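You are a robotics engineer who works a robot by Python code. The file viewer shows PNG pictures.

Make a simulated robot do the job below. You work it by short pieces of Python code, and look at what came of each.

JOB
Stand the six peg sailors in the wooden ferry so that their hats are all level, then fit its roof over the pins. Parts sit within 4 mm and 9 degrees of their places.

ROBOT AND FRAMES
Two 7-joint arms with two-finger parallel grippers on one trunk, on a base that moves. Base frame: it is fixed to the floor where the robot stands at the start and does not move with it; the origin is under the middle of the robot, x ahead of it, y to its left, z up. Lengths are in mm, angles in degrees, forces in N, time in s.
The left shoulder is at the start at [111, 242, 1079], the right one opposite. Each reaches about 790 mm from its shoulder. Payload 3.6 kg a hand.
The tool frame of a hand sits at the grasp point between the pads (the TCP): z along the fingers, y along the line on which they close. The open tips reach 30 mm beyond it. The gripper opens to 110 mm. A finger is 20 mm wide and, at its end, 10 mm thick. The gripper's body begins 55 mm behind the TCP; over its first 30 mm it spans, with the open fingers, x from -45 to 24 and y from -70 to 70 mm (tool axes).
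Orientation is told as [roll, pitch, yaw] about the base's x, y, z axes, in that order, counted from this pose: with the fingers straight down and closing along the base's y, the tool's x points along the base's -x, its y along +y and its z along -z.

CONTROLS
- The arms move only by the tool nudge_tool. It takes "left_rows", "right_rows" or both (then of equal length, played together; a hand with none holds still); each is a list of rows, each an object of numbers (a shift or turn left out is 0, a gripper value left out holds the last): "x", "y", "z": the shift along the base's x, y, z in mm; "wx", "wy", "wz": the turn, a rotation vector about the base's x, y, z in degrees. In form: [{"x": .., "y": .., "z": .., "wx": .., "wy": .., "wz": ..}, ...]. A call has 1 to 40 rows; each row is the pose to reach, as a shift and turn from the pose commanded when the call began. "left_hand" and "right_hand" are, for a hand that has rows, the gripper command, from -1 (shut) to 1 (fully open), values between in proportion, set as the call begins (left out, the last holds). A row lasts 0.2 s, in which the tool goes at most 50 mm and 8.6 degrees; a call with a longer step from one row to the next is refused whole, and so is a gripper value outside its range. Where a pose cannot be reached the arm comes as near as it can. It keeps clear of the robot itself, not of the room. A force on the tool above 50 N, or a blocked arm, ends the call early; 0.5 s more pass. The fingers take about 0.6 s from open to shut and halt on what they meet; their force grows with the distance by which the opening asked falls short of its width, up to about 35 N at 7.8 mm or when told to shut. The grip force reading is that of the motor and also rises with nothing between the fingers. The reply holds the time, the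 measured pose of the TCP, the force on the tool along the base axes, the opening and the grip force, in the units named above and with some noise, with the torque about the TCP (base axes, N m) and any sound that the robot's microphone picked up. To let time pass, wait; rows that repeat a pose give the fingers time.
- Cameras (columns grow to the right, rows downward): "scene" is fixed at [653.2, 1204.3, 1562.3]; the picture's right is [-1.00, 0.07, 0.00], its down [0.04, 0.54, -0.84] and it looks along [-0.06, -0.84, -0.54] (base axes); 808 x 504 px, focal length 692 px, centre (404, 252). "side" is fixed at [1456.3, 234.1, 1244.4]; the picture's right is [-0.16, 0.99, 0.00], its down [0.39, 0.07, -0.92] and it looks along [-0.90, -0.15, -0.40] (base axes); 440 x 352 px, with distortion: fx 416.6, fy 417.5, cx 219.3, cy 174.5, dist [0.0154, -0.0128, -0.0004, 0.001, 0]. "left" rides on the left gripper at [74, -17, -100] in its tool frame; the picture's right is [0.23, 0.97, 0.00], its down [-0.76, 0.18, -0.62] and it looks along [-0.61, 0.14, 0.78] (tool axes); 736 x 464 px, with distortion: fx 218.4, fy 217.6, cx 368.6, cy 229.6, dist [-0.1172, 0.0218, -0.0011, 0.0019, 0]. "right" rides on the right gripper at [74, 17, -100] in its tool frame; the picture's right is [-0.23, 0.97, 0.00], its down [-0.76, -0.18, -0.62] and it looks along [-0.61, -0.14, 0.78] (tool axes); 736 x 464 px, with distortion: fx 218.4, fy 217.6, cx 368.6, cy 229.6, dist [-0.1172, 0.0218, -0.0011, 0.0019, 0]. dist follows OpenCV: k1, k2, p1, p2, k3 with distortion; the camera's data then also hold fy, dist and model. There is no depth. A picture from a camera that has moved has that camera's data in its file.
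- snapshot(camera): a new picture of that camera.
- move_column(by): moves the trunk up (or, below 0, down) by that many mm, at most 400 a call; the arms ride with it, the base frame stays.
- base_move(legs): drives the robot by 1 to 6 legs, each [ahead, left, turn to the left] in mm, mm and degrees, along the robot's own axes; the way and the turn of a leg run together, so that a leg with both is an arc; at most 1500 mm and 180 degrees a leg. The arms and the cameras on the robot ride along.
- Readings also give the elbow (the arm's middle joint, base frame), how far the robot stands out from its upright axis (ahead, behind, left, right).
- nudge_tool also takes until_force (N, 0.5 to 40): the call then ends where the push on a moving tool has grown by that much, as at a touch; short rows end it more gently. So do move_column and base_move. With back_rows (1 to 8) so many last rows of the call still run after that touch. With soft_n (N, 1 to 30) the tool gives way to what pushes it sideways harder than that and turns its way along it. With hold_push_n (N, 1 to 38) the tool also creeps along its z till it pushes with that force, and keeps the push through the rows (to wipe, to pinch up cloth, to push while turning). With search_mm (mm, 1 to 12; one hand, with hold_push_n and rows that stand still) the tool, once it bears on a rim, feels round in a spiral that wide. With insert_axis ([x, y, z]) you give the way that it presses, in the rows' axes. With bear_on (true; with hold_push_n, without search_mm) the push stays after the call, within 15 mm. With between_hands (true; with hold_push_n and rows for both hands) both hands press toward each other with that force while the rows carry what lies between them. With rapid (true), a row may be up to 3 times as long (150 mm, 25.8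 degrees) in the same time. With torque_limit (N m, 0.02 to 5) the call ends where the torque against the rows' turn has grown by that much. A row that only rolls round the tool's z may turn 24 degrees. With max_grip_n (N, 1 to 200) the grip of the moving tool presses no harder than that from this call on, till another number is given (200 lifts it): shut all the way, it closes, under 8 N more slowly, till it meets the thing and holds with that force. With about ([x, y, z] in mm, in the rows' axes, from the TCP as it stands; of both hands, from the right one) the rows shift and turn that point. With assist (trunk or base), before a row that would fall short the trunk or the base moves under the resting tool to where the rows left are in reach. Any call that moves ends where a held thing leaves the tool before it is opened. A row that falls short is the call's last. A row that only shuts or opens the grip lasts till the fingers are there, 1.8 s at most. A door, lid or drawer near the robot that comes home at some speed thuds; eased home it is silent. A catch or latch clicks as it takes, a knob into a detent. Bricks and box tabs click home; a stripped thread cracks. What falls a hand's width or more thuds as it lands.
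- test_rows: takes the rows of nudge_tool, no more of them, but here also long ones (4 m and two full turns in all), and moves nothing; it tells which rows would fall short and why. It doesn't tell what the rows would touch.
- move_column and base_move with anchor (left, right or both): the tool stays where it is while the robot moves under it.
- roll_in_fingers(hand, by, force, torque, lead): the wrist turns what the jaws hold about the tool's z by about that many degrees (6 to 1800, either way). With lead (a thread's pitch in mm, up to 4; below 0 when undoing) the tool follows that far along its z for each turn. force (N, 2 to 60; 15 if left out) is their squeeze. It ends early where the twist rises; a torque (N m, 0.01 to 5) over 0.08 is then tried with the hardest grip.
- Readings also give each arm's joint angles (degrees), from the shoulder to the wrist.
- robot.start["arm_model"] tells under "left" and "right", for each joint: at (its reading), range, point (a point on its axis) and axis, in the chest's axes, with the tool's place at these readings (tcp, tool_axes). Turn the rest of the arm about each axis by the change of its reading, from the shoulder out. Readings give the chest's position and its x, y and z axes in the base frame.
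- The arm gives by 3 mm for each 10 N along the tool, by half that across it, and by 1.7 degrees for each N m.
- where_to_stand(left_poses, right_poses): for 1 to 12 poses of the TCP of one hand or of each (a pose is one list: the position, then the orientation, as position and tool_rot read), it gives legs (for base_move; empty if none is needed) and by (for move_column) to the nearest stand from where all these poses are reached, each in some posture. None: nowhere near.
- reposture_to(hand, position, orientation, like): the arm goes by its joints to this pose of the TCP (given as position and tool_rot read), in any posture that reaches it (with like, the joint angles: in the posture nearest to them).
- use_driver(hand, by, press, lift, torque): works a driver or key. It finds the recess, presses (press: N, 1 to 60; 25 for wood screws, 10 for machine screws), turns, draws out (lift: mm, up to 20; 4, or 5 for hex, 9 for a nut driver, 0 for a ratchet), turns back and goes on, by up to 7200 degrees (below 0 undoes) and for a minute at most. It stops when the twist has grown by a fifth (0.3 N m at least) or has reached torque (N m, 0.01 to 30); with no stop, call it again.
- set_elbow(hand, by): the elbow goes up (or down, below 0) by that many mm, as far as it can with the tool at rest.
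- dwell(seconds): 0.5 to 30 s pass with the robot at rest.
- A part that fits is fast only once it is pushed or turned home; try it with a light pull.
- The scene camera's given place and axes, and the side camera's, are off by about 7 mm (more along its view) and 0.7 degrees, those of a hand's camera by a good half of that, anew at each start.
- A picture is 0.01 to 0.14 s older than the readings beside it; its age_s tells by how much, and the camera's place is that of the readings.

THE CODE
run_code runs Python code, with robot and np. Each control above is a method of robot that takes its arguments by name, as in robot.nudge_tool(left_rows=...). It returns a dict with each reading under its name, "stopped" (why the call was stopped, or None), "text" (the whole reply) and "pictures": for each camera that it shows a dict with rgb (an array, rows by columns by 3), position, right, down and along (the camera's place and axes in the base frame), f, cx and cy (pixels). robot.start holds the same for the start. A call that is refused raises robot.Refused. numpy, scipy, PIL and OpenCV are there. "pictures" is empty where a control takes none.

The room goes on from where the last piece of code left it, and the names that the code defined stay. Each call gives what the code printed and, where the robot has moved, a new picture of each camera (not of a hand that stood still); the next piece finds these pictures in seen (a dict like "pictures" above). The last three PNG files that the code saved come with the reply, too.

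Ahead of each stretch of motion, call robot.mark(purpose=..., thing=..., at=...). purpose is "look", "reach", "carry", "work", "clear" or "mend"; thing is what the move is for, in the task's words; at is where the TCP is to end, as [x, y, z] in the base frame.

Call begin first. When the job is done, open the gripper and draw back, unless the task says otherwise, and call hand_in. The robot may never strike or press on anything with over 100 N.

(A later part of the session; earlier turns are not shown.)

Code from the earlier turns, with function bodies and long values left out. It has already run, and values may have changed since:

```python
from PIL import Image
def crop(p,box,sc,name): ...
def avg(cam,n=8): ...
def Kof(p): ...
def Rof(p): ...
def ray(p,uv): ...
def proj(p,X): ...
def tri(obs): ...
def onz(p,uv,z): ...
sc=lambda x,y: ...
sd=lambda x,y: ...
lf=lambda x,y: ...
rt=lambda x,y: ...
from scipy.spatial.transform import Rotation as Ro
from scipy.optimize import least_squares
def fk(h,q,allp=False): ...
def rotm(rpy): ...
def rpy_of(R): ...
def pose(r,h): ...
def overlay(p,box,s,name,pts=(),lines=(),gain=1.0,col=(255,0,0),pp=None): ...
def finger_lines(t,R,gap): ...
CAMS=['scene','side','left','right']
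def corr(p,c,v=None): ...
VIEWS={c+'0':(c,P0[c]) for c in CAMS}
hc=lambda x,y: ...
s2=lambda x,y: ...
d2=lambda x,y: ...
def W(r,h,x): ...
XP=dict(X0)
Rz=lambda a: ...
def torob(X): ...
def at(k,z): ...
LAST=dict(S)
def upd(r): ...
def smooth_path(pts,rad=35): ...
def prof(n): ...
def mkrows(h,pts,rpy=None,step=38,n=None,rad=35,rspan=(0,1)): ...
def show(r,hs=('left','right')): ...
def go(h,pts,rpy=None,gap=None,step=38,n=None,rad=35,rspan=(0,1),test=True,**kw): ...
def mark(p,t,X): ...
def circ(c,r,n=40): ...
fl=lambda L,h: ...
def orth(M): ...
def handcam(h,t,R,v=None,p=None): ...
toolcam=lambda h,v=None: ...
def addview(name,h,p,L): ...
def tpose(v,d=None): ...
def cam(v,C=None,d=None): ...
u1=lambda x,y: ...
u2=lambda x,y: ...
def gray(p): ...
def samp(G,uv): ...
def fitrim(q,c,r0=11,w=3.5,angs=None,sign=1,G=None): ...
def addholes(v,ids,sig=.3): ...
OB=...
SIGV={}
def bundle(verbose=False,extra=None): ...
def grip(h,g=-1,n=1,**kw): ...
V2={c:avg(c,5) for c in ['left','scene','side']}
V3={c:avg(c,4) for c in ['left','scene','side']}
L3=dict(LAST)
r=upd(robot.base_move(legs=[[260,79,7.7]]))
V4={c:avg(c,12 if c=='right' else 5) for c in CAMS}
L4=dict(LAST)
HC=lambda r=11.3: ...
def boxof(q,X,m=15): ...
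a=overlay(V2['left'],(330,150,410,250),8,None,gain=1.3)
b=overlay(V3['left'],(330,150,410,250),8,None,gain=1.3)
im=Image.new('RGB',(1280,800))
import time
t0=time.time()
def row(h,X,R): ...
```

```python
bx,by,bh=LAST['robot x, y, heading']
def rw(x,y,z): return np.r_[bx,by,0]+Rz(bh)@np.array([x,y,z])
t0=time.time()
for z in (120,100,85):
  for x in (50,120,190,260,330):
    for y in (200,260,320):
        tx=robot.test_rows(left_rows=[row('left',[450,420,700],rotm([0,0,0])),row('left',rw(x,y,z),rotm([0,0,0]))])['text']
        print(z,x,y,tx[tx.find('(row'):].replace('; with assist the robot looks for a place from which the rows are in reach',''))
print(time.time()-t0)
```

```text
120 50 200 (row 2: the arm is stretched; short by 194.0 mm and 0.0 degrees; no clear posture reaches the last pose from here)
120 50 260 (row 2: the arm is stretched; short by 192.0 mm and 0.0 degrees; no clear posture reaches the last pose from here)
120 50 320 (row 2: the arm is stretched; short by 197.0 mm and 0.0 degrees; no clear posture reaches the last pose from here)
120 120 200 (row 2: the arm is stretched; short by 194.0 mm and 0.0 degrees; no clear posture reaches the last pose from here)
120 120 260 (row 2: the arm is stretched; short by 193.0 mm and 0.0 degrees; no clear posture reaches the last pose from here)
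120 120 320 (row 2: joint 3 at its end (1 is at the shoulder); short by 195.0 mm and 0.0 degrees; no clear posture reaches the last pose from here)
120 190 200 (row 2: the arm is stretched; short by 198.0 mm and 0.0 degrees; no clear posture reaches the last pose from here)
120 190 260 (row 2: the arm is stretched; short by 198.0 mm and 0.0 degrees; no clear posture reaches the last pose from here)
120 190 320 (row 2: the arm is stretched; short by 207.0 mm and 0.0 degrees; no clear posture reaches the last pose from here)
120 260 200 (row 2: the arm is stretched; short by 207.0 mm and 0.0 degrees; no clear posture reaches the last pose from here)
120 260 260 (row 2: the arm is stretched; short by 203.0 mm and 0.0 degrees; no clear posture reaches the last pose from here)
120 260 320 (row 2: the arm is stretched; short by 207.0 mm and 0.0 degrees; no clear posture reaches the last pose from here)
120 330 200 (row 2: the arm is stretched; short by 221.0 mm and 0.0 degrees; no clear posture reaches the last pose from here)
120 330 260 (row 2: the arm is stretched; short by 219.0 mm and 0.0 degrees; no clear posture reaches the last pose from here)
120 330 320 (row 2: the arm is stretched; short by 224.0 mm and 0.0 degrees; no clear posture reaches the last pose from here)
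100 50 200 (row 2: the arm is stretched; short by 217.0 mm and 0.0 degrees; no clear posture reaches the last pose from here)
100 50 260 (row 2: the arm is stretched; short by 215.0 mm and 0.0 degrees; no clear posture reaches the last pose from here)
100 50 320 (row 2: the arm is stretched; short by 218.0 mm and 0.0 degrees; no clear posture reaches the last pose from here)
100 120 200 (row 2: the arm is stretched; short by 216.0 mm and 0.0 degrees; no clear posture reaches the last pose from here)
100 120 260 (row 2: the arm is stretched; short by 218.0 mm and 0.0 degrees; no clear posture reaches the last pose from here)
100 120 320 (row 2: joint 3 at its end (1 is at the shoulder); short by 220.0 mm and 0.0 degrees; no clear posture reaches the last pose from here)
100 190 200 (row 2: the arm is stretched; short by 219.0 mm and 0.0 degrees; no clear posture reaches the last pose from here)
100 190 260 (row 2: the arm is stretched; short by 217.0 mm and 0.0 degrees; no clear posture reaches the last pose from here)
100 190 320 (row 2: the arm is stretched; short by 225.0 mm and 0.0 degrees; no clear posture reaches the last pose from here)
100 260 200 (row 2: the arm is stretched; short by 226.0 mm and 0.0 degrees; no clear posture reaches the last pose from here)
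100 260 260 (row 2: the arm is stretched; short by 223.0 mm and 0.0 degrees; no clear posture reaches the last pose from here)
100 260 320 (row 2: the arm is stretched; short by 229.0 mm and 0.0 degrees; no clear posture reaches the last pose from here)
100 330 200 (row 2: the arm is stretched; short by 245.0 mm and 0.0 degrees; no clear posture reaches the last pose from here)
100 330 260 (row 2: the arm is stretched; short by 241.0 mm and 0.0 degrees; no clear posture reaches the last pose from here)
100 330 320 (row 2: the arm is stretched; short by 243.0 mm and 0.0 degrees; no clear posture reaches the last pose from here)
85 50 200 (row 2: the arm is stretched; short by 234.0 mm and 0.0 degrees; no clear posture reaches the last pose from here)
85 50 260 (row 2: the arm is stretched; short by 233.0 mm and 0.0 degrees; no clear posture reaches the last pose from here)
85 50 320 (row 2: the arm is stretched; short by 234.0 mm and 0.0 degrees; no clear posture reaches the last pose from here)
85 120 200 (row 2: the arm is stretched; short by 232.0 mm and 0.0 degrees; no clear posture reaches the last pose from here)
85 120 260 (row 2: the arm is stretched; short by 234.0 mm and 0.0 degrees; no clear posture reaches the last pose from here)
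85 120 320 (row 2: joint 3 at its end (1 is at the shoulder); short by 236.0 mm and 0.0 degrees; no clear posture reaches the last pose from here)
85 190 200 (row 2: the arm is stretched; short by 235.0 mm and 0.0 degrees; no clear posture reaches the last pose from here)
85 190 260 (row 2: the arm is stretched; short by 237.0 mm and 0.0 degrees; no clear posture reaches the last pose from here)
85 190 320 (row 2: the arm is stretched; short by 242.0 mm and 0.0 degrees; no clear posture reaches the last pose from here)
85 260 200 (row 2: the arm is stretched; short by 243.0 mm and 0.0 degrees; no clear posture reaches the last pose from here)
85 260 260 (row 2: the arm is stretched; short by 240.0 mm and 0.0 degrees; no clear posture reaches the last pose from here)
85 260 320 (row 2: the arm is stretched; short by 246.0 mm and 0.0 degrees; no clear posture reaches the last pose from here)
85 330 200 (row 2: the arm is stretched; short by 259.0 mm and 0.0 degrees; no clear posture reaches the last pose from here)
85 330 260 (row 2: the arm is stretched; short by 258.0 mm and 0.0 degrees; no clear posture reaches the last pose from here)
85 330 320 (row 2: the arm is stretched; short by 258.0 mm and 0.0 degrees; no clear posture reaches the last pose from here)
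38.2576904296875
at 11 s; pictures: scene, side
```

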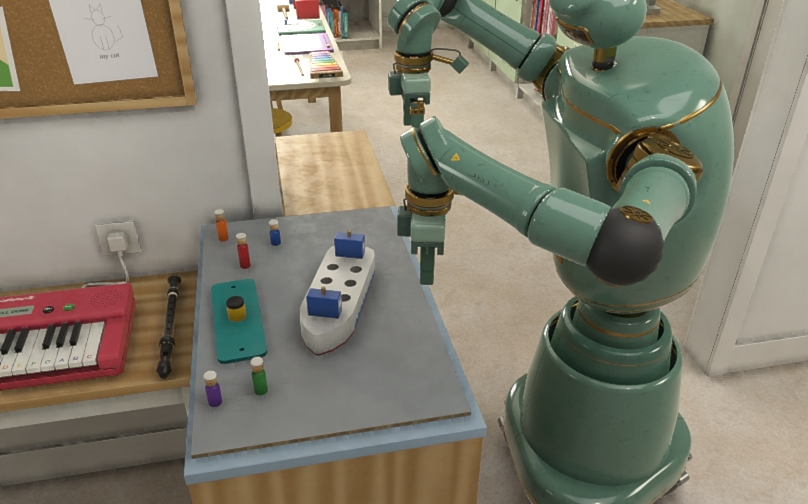

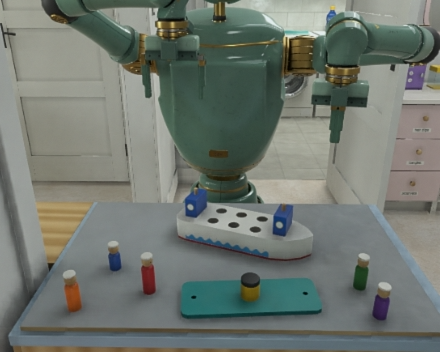

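```python
import re
def need(X,R=None,h='left'):
    R=rotm([0,0,0]) if R is None else R
    tx=robot.test_rows(**{h+'_rows':[row(h,X,R)]})['text']
    if 'every row' in tx or 'another posture' in tx: return 0
    m=re.search(r'in reach with the trunk moved by (-?[\d.]+)',tx)
    return float(m.group(1)) if m else None
def bis(f,a,b,n=6):
    fa=f(a)
    if fa is None: return None
    for i in range(n):
        m=(a+b)/2; v=f(m)
        if v is None: b=m
        else: a=m;fa=v
    return round((a+b)/2,1),fa
t0=time.time()
for x,y in [(215,342),(100,380),(330,300),(330,242),(450,242),(550,242),(330,100)]:
    print(x,y,bis(lambda z:need(rw(x,y,z)),300,110,7),round(time.time()-t0))
```

```text
215 342 (138.9, -150.0) 5
100 380 (150.8, -150.0) 10
330 300 (150.8, -150.0) 15
330 242 (147.9, -150.0) 19
450 242 (193.9, -150.0) 23
550 242 (256.2, -150.0) 27
330 100 (167.1, -150.0) 33
at 11 s; pictures: scene, side
```

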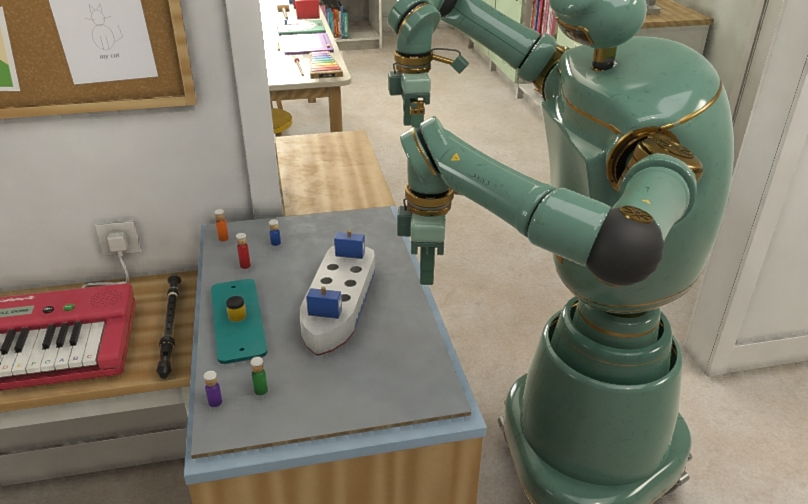

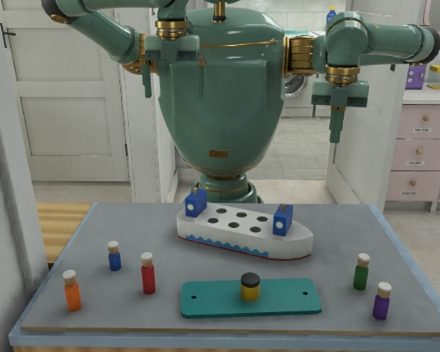

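```python
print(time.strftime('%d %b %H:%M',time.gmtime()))
t0=time.time()
for lim in (0,-50,-100):
    D=[]
    for x,y in [(100,380),(330,300),(500,242)]:
        def f(z):
            v=need(rw(x,y,z)); return v if v is not None and v>=lim else None
        zz=bis(f,460+lim,270+lim,8); D.append((x,y,zz[0]+190))
    D=np.array(D); s=least_squares(lambda p:np.linalg.norm(D-[p[0],242,p[1]],axis=1)-605,[150,1000]); print(lim,s.x,s.fun,round(time.time()-t0))
for yaw in (0,90,180,-90):
    print(yaw,[(x,need(rw(x,-180,152),rotm([0,0,yaw+bh]),'right')) for x in (240,260,280,300,320)],round(time.time()-t0))
```

```text
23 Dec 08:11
0 [ 106.91 1073.93] [ 0.02 -0.04  0.02] 9
Traceback (most recent call last):
  File "code21", line 9, in <module>
    zz=bis(f,460+lim,270+lim,8); D.append((x,y,zz[0]+190))
                                               ~~^^^
TypeError: 'NoneType' object is not subscriptable
at 11 s; pictures: scene, side
```

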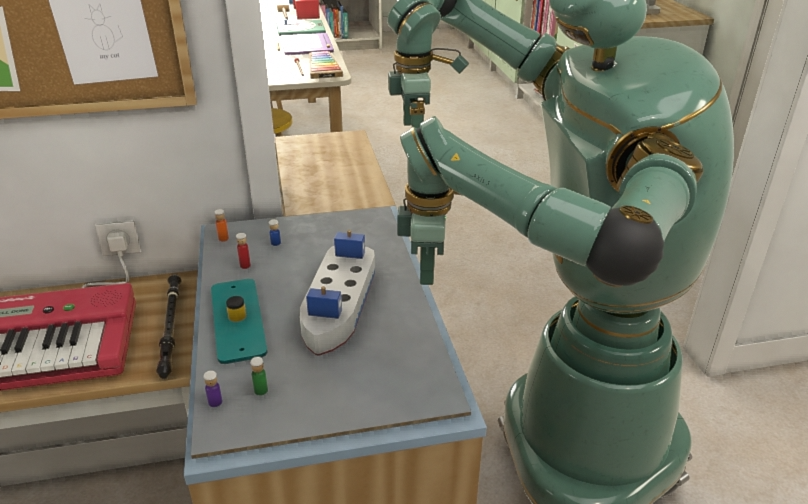

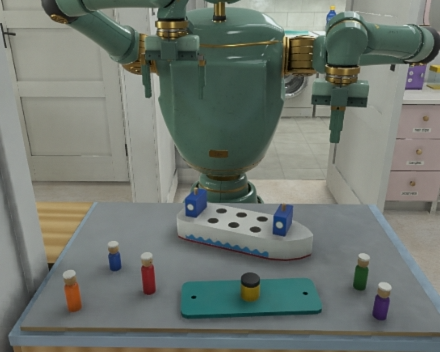

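```python
t0=time.time()
for lim in (-50,-100):
    D=[]
    for x,y in [(100,380),(330,300),(450,242)]:
        def f(z):
            v=need(rw(x,y,z)); return v if v is not None and v>=lim else None
        zz=bis(f,430+lim,270+lim,7)
        if zz: D.append((x,y,zz[0]+190))
    D=np.array(D); print(D)
    if len(D)>1: s=least_squares(lambda p:np.linalg.norm(D-[p[0],242,p[1]],axis=1)-609,[150,1000]); print(lim,s.x,s.fun,round(time.time()-t0))
for yaw in (0,90,180,-90):
    print(yaw,[(x,need(rw(x,-180,152),rotm([0,0,yaw+bh]),'right')) for x in (220,240,260,280,300,320)],round(time.time()-t0))
```

```text
[[100.  380.  483.1]
 [330.  300.  505.6]
 [450.  242.  565.6]]
-50 [ 118.59 1075.37] [-0.58  1.48 -0.98] 11
[[100.  380.  434.4]
 [330.  300.  445.6]
 [450.  242.  498.1]]
-100 [ 146.81 1025.1 ] [-0.59  1.53 -1.01] 24
0 [(220, None), (240, None), (260, None), (280, None), (300, -150.0), (320, -150.0)] 31
90 [(220, None), (240, None), (260, -150.0), (280, -150.0), (300, -150.0), (320, -150.0)] 37
180 [(220, None), (240, None), (260, -150.0), (280, -150.0), (300, -150.0), (320, -150.0)] 43
-90 [(220, None), (240, None), (260, -150.0), (280, -150.0), (300, -150.0), (320, -150.0)] 49
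at 11 s; pictures: scene, side
```

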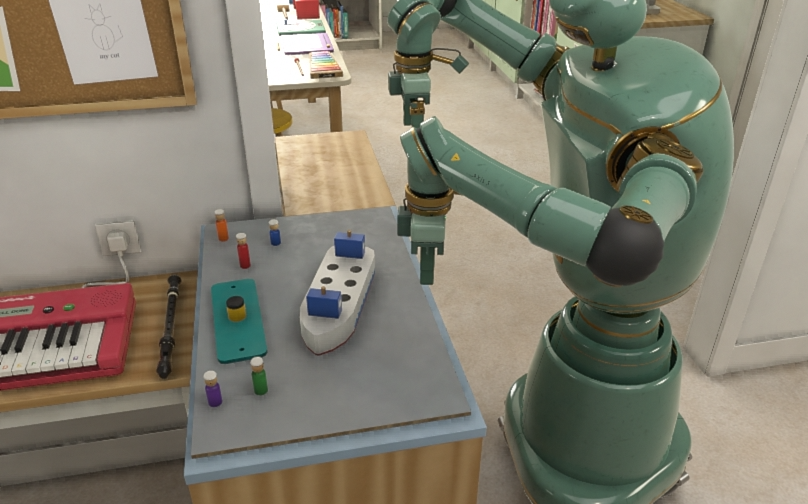

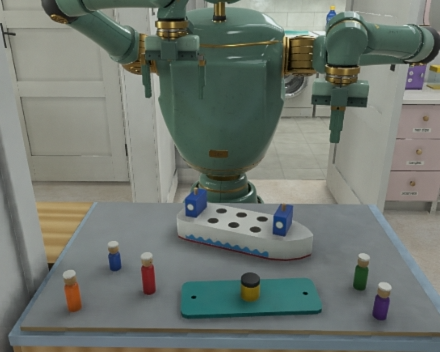

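```python
mark('reach','green peg sailor',[718,337,976])
r=upd(robot.base_move(legs=[[167,-38,1.9]])); show(r); print(LAST['chest position'],LAST['trunk travel left (down, up)'])
def look(tag,cams=CAMS,n=5):
    V={c:avg(c,n) for c in cams}
    for h in ('left','right'):
        if h in cams: addview(h+tag,h,V[h],LAST); SIGV[h+tag]=[3,3,.8,.15,.15,.4]
    return V
V5=look('5'); L5=dict(LAST)
ims=[]
for h in ('left','right'):
    b=boxof(cam(h+'5'),HC()); overlay(V5[h],b,8,h+'_c.png',pts=[XP['h%d'%i] for i in range(6)],pp=cam(h+'5'),gain=1.6)
overlay(V5['side'],(60,0,440,200),4,'c.png',lines=fl(L5,'left')+fl(L5,'right'),pp=cam('side0'))
```

```text
t 14.2 stopped None
left ('position', [714.4, 331.8, 976.3]) ('tool_rot', [0.4, 0.0, -5.4]) ('ft_force', [-0.5, -0.4, 0.2]) ('finger_gap', 0.0) ('grip_force', 26.7) ('joint angles', [121.8, 60.6, -94.5, 112.7, 141.6, -118.8, 82.6]) ('elbow', [500.9, 522.8, 1130.7])
right ('position', [720.3, -26.8, 1060.6]) ('tool_rot', [-0.1, 0.0, 4.7]) ('ft_force', [0.5, -1.2, 0.8]) ('finger_gap', 109.9) ('grip_force', 0.1) ('joint angles', [135.7, 23.9, -95.3, 102.2, -97.2, 111.6, -139.1]) ('elbow', [654.9, -308.4, 1229.4])
['robot x, y, heading: [263.8, 7.0, 4.5]']
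[352.4, 9.7, 1084.1] [-197.0, 566.0]
at 14 s; pictures: scene, right, left, side, left_c.png, right_c.png, c.png
```

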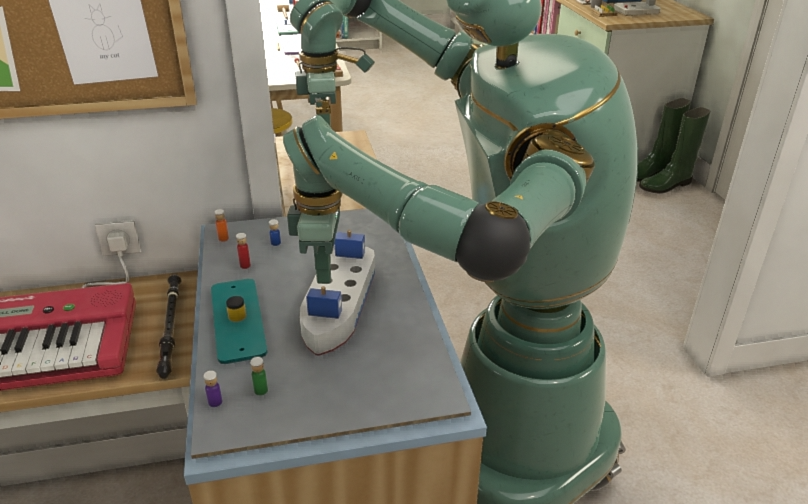

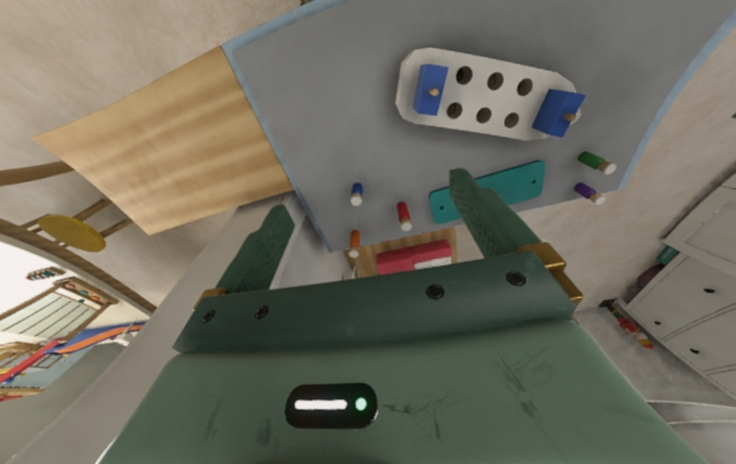

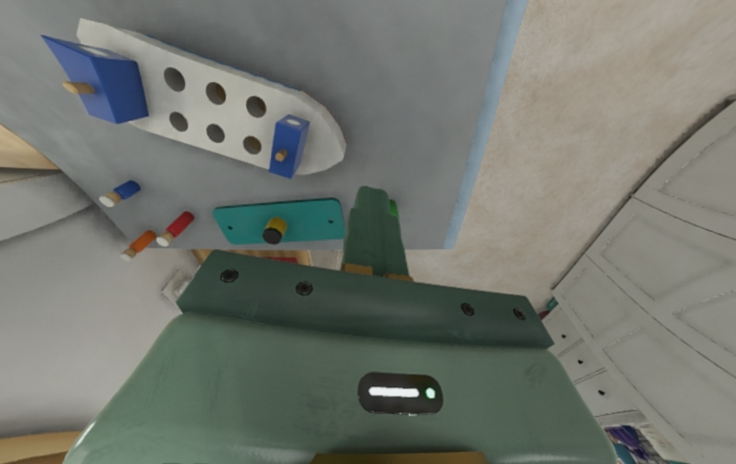

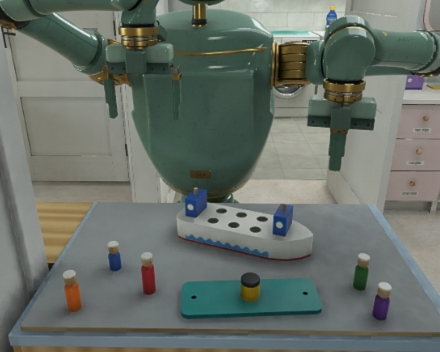

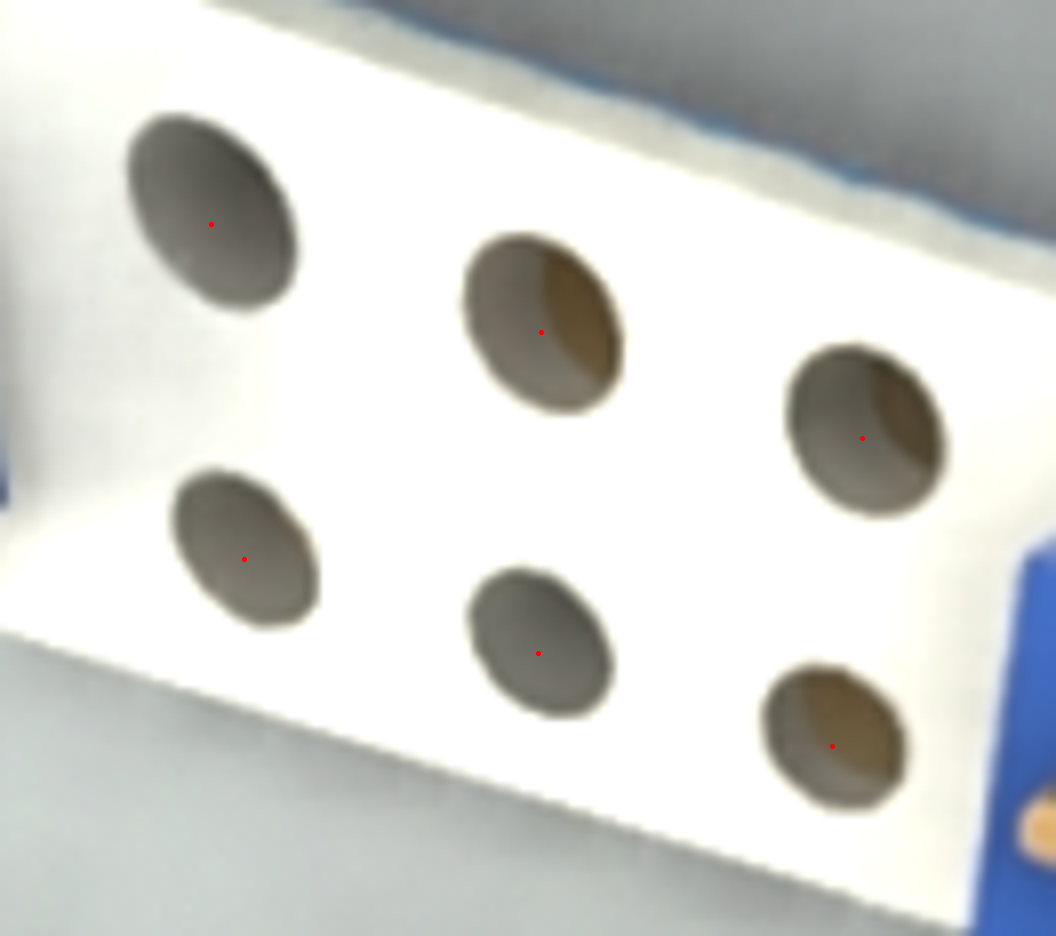

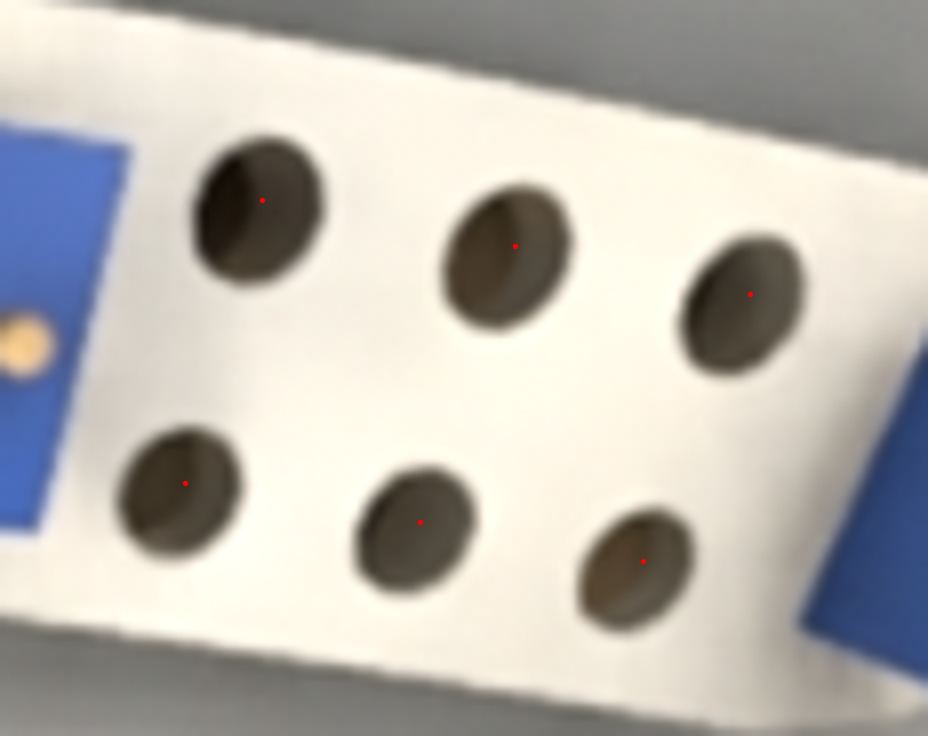

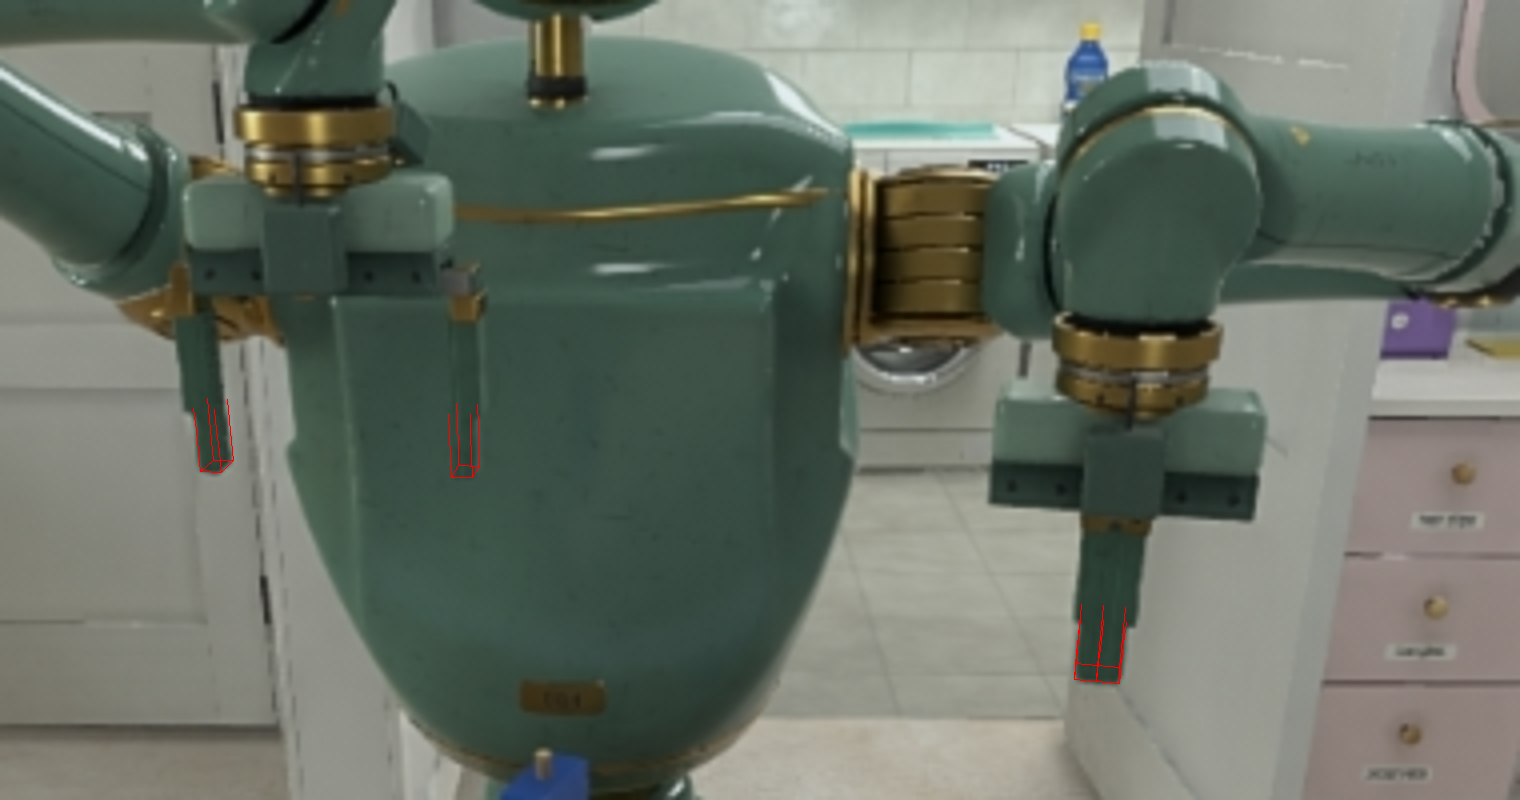

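```python
for h in ('left','right'):
    V5[h]=avg(h,20); VIEWS[h+'5']=(h,V5[h]); SIGV[h+'5']=[1.5,1.5,.8,.12,.12,.2]; SIGV[h+'4']=[1.5,1.5,.8,.12,.12,.2]
addholes('left5',range(6));addholes('right5',range(6));addholes('left4',range(6));addholes('right4',[3]);addholes('left2',[0,1,3,4])
def holeview(v,i,sz=16,res=.125,q=None):
    q=q or cam(v); c,rr,e=fitrim(q,XP['h%d'%i])
    d=q['position']-c; a=d[:2]/np.linalg.norm(d[:2]); ex=np.r_[a,0]; ey=np.r_[-a[1],a[0],0]
    g=np.arange(-sz,sz,res); U,Vv=np.meshgrid(g,g); uv=proj(q,(c+U[...,None]*ex+Vv[...,None]*ey).reshape(-1,3))
    I=np.stack([samp(q['rgbf'][...,k],uv).reshape(U.shape) for k in range(3)],-1)
    sc_=[]
    ds=np.arange(8,50,.5)
    for dep in ds:
        k=d[2]/(d[2]+dep); off=np.linalg.norm(d[:2])*(1-k); rho=np.hypot(U-off,Vv)-11.4*k; ins=np.hypot(U,Vv)<rr-2.3
        A=ins&(rho<0)&(rho>-1.5);B=ins&(rho>0)&(rho<1.5)
        sc_.append(np.log(I[B][:,2].mean()/I[A][:,2].mean()) if A.sum()>150 and B.sum()>150 else 0)
    j=int(np.argmax(sc_)); print(v,i,'depth',ds[j],'score',round(sc_[j],2),'max seen',ds[np.nonzero(sc_)[0].max()])
    return I
rows_=[np.hstack([np.clip(holeview(v,i)*g,0,255) for i in range(6)]) for v,g in (('left5',2.5),('right5',3.5))]
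Image.fromarray(np.vstack(rows_).astype(np.uint8)).save('a.png')
PT=['blue','red','orange','green','purple','rS','rB','fun','pinS','pinB']
overlay(V5['left'],(50,60,410,280),4.3,'b.png',pts=[XP[k] for k in PT],pp=cam('left5'),gain=1.3)
overlay(V5['right'],(335,70,635,270),5,'c.png',pts=[XP[k] for k in PT],pp=cam('right5'),gain=1.3)
```

```text
left5 0 [-1.12  0.67  0.  ] 11.45 0.06
left5 1 [-0.8   0.39  0.  ] 11.39 0.1
left5 2 [-0.74  0.46  0.  ] 11.35 0.06
left5 3 [-1.08  0.77  0.  ] 11.31 0.1
left5 4 [-1.24  0.64  0.  ] 11.33 0.1
left5 5 [-1.08  0.4   0.  ] 11.25 0.07
right5 0 [ 1.71 -0.71  0.  ] 11.11 0.1
right5 1 [ 1.95 -1.15  0.  ] 11.2 0.1
right5 2 [ 2.01 -1.    0.  ] 11.15 0.15
right5 3 [ 1.6  -0.88  0.  ] 11.13 0.07
right5 4 [ 1.52 -0.87  0.  ] 11.13 0.12
right5 5 [ 1.78 -1.03  0.  ] 11.13 0.08
left4 0 [-1.67  2.21  0.  ] 11.3 0.12
left4 1 [-1.56  1.67  0.  ] 11.21 0.08
left4 2 [-1.6   1.23  0.  ] 11.18 0.13
left4 3 [-1.98  2.19  0.  ] 11.1 0.11
left4 4 [-2.28  1.86  0.  ] 11.02 0.13
left4 5 [-2.27  1.23  0.  ] 11.01 0.14
right4 3 [ 0.27 -0.02  0.  ] 10.9 0.19
left2 0 [-1.73  2.67  0.  ] 11.37 0.18
left2 1 [-2.04  2.32  0.  ] 11.22 0.13
left2 3 [-2.22  2.66  0.  ] 11.34 0.23
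left2 4 [-2.94  2.71  0.  ] 11.16 0.23
left5 0 depth 10.5 score 0.04 max seen 25.5
left5 1 depth 20.0 score 0.29 max seen 32.5
left5 2 depth 30.5 score 0.29 max seen 43.0
left5 3 depth 22.0 score 0.04 max seen 23.0
left5 4 depth 26.5 score 0.06 max seen 28.0
left5 5 depth 15.0 score 0.19 max seen 33.5
right5 0 depth 37.0 score 0.64 max seen 49.5
right5 1 depth 20.0 score 0.26 max seen 40.5
right5 2 depth 30.0 score 0.42 max seen 31.5
right5 3 depth 25.0 score 0.25 max seen 49.5
right5 4 depth 37.5 score 0.27 max seen 39.0
right5 5 depth 15.5 score 0.15 max seen 31.0
at 14 s; pictures: a.png, b.png, c.png
```

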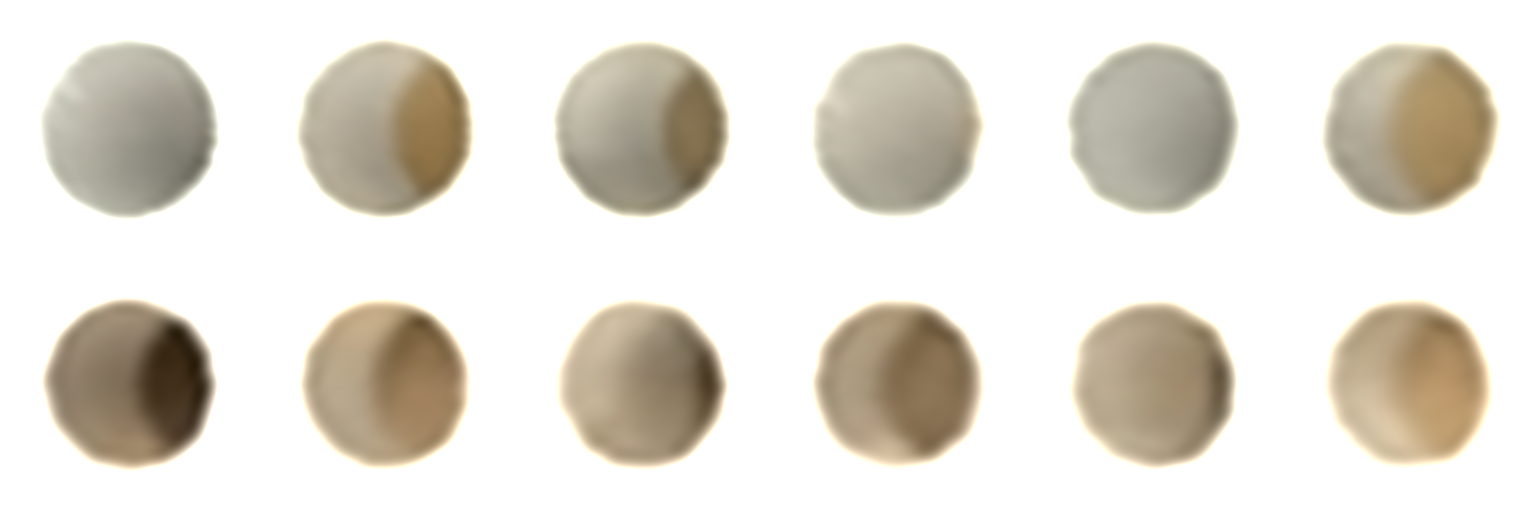

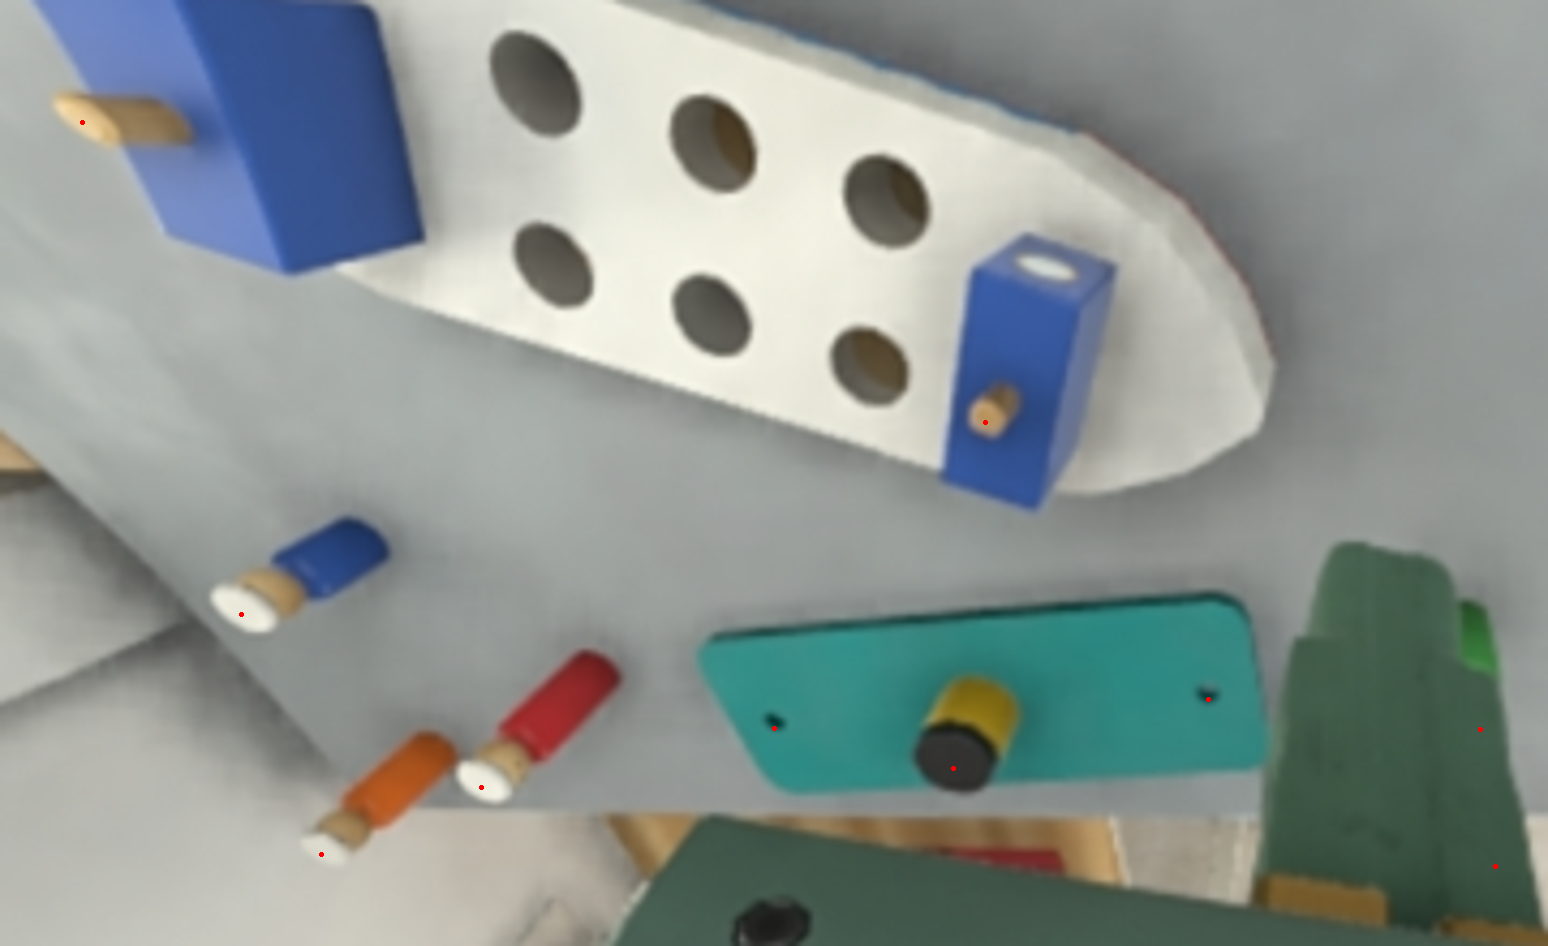

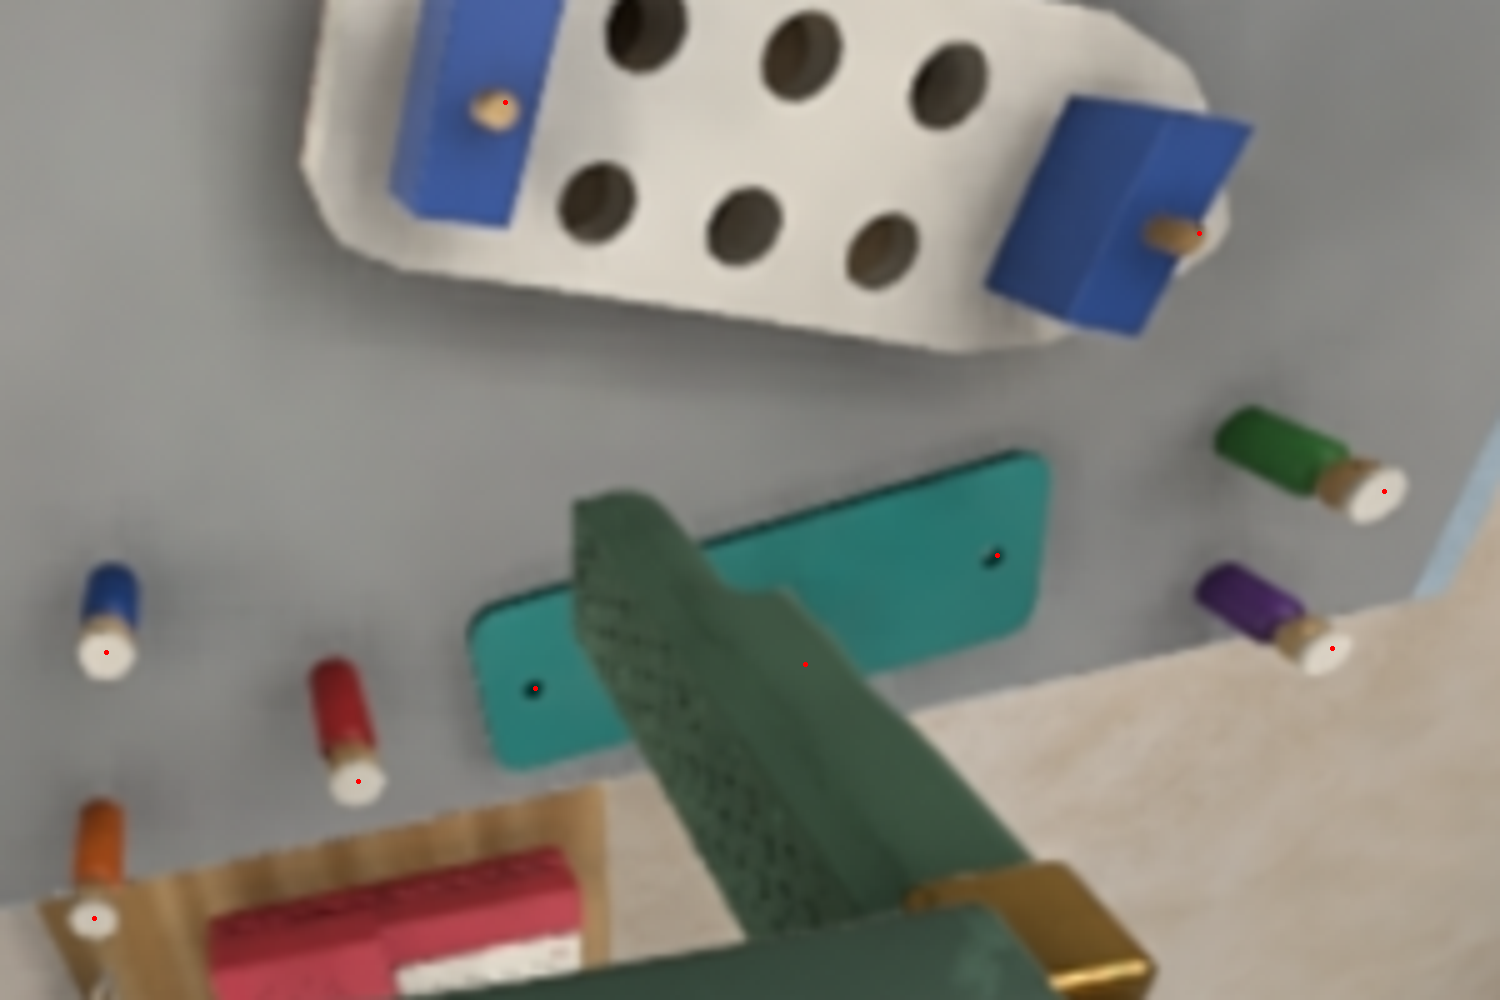

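```python
b5=lambda x,y:np.array([50+x/4.3,60+y/4.3]); c5=lambda x,y:np.array([335+x/5,70+y/5])
for k,uv in dict(blue=(243,610),red=(483,781),orange=(323,849),rS=(775,722),rB=(1208,695),fun=(954,762),pinB=(986,416),pinS=(79,115)).items(): OB.append(('left5',k,b5(*uv),.5))
for k,uv in dict(blue=(106,656),red=(357,785),orange=(94,921),green=(1379,496),purple=(1327,653),rS=(534,690),rB=(993,558),pinS=(498,111),pinB=(1193,239)).items(): OB.append(('right5',k,c5(*uv),.5))
OB[:]=[(v,k,uv,(0.8 if k.startswith('pin') and v in('scene0','side0') else s)) for v,k,uv,s in OB]
t0=time.time();bundle(False);print(time.time()-t0)
pl=[(at('green',885),-14),(at('green',828),-14),(at('green',950),-14),(at('h3',950),-14),(at('h3',850),-14),(at('h3',915),-14),(at('purple',915),-14),(at('purple',823),-14),(at('purple',945),-14),(at('h1',945),-14),(at('h1',850),-14)]
print(robot.test_rows(left_rows=[row('left',X,rotm([0,0,y])) for X,y in pl])['text'])
print(robot.test_rows(left_rows=[row('left',X,rotm([0,0,y])) for X,y in pl],right_rows=[row('right',[720,-110,1000],rotm([0,0,-20]))]*len(pl))['text'])
```

```text
cost 20.031702444513968
scene [-0.63  1.96 -9.35  0.55 -0.09  0.24] [2.54 2.2  2.71 0.1  0.12 0.1 ]
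side [ 0.68  2.33 -2.95 -0.22 -0.18 -0.17] [2.46 2.43 2.06 0.14 0.14 0.1 ]
left [-1.67 -1.46  1.06  0.08 -0.05  0.13] [0.37 0.39 0.53 0.13 0.11 0.1 ]
right [ 2.03 -1.06  5.19 -0.27 -0.13  0.26] [0.43 0.49 0.57 0.16 0.12 0.1 ]
blue [840.56 -64.53 820.82] [1.08 1.05 1.08]
fun [886.73 195.21 809.42] [1.17 0.92 1.1 ]
green [825.56 383.54 831.26] [1.07 0.86 1.01]
h0 [668.75 112.26 812.82] [0.7  0.62 0.74]
h1 [679.46 157.11 812.8 ] [0.7  0.57 0.74]
h2 [690.32 201.73 812.8 ] [0.72 0.57 0.74]
h3 [713.34 101.43 812.82] [0.76 0.65 0.75]
h4 [724.21 146.18 812.79] [0.76 0.61 0.75]
h5 [735.01 190.9  812.8 ] [0.79 0.61 0.75]
matNL [494.11 448.35 764.61] [0.81 0.89 1.26]
matNR [ 585.45 -217.22  764.62] [2.02 2.46 1.31]
orange [954.89 -89.22 835.76] [1.27 1.17 1.17]
pinB [723.79 243.93 867.91] [0.79 0.68 0.79]
pinS [679.14  58.21 867.93] [0.74 0.79 0.77]
purple [894.92 404.87 825.97] [1.21 0.94 1.11]
rB [867.89 287.91 774.59] [1.13 0.86 1.06]
rS [907.71 101.8  774.58] [1.19 0.96 1.06]
red [894.93  19.69 840.69] [1.14 0.98 1.05]
yellow [533.37 386.37 846.61] [0.6  0.52 0.81]
left0 [-0.12  0.14 -0.05  0.02  0.02 -0.01]
right0 [-0.2  -0.04 -0.13 -0.02  0.01  0.03]
left1 [-0.04 -0.15  0.17  0.02  0.04  0.02]
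left2 [-0.01 -0.12  0.24 -0.04 -0.04 -0.02]
left3 [-0.  0.  0.  0.  0. -0.]
left4 [ 0.36 -0.36  0.62 -0.06 -0.04 -0.  ]
right4 [-0.02 -0.05 -0.01 -0.    0.   -0.  ]
left5 [ 0.45  0.2   0.31 -0.03 -0.08  0.07]
right5 [-1.21  0.46  0.13  0.01  0.02  0.03]
2.108433246612549
every row is in reach
every row is in reach
at 14 s; pictures: scene, side
```

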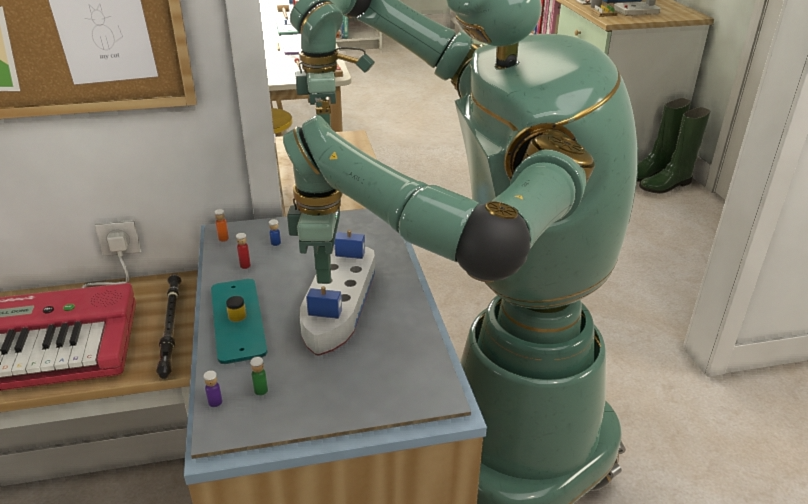

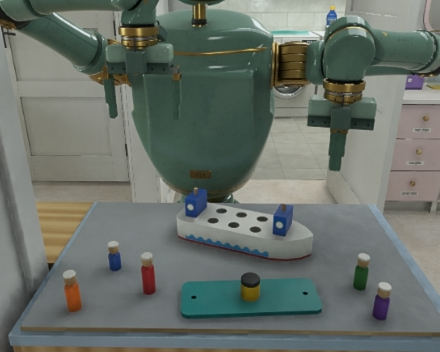

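```python
def go2(l,r_,lgap=None,rgap=None,step=38,test=True,n=None,**kw):
    n=n or max(len(mkrows('left',step=step,**l)),len(mkrows('right',step=step,**r_)))
    a=dict(left_rows=mkrows('left',n=n,**l),right_rows=mkrows('right',n=n,**r_))
    if test:
        tx=robot.test_rows(**a)['text']
        if 'every row' not in tx: raise RuntimeError(tx)
    if lgap is not None: a['left_hand']=lgap/55-1
    if rgap is not None: a['right_hand']=rgap/55-1
    r=upd(robot.nudge_tool(**a,**kw)); show(r); return r
mark('reach','green peg sailor',at('green',826))
go2(dict(pts=[at('green',920),at('green',878)],rpy=[0,0,-14],rad=50),dict(pts=[at('blue',930),at('blue',870)],rpy=[0,0,-14],rad=60),44,44)
V6=look('6',n=4); L6=dict(LAST)
def tile(ims,name):
    im=Image.new('RGB',(sum(i.width for i in ims),max(i.height for i in ims)));x=0
    for i in ims: im.paste(i,(x,0));x+=i.width
    im.save(name)
def sail(k): return [circ(XP[k],9.3),circ(at(k,766.5),10.5)]
tile([overlay(V6[h],(310,120,430,250),6.3,None,lines=fl(L6,h)+sail(k),pp=cam(h+'6'),gain=1.4) for h,k in (('left','green'),('right','blue'))],'a.png')
```

```text
t 17.2 stopped None
left ('position', [826.1, 383.9, 877.1]) ('tool_rot', [-0.2, -0.1, -14.0]) ('ft_force', [-0.4, -0.7, -0.9]) ('finger_gap', 44.5) ('grip_force', 0.1) ('joint angles', [102.4, 49.9, -88.3, 81.7, 123.5, -108.7, 47.9]) ('elbow', [557.0, 490.1, 1071.1])
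right ('position', [840.4, -63.9, 871.2]) ('tool_rot', [0.0, 0.1, -14.1]) ('ft_force', [0.1, 0.2, 1.3]) ('finger_gap', 43.7) ('grip_force', 0.0) ('joint angles', [113.6, 24.2, -106.2, 86.0, -108.8, 93.6, -129.5]) ('elbow', [691.6, -307.6, 1114.4])
["left joints allow a turn about the tool's z of: [250.0, -130.0]", "right joints allow a turn about the tool's z of: [330.0, -40.0]", 'robot x, y, heading: [263.7, 7.0, 4.5]']
at 17 s; pictures: scene, right, left, side, a.png
```

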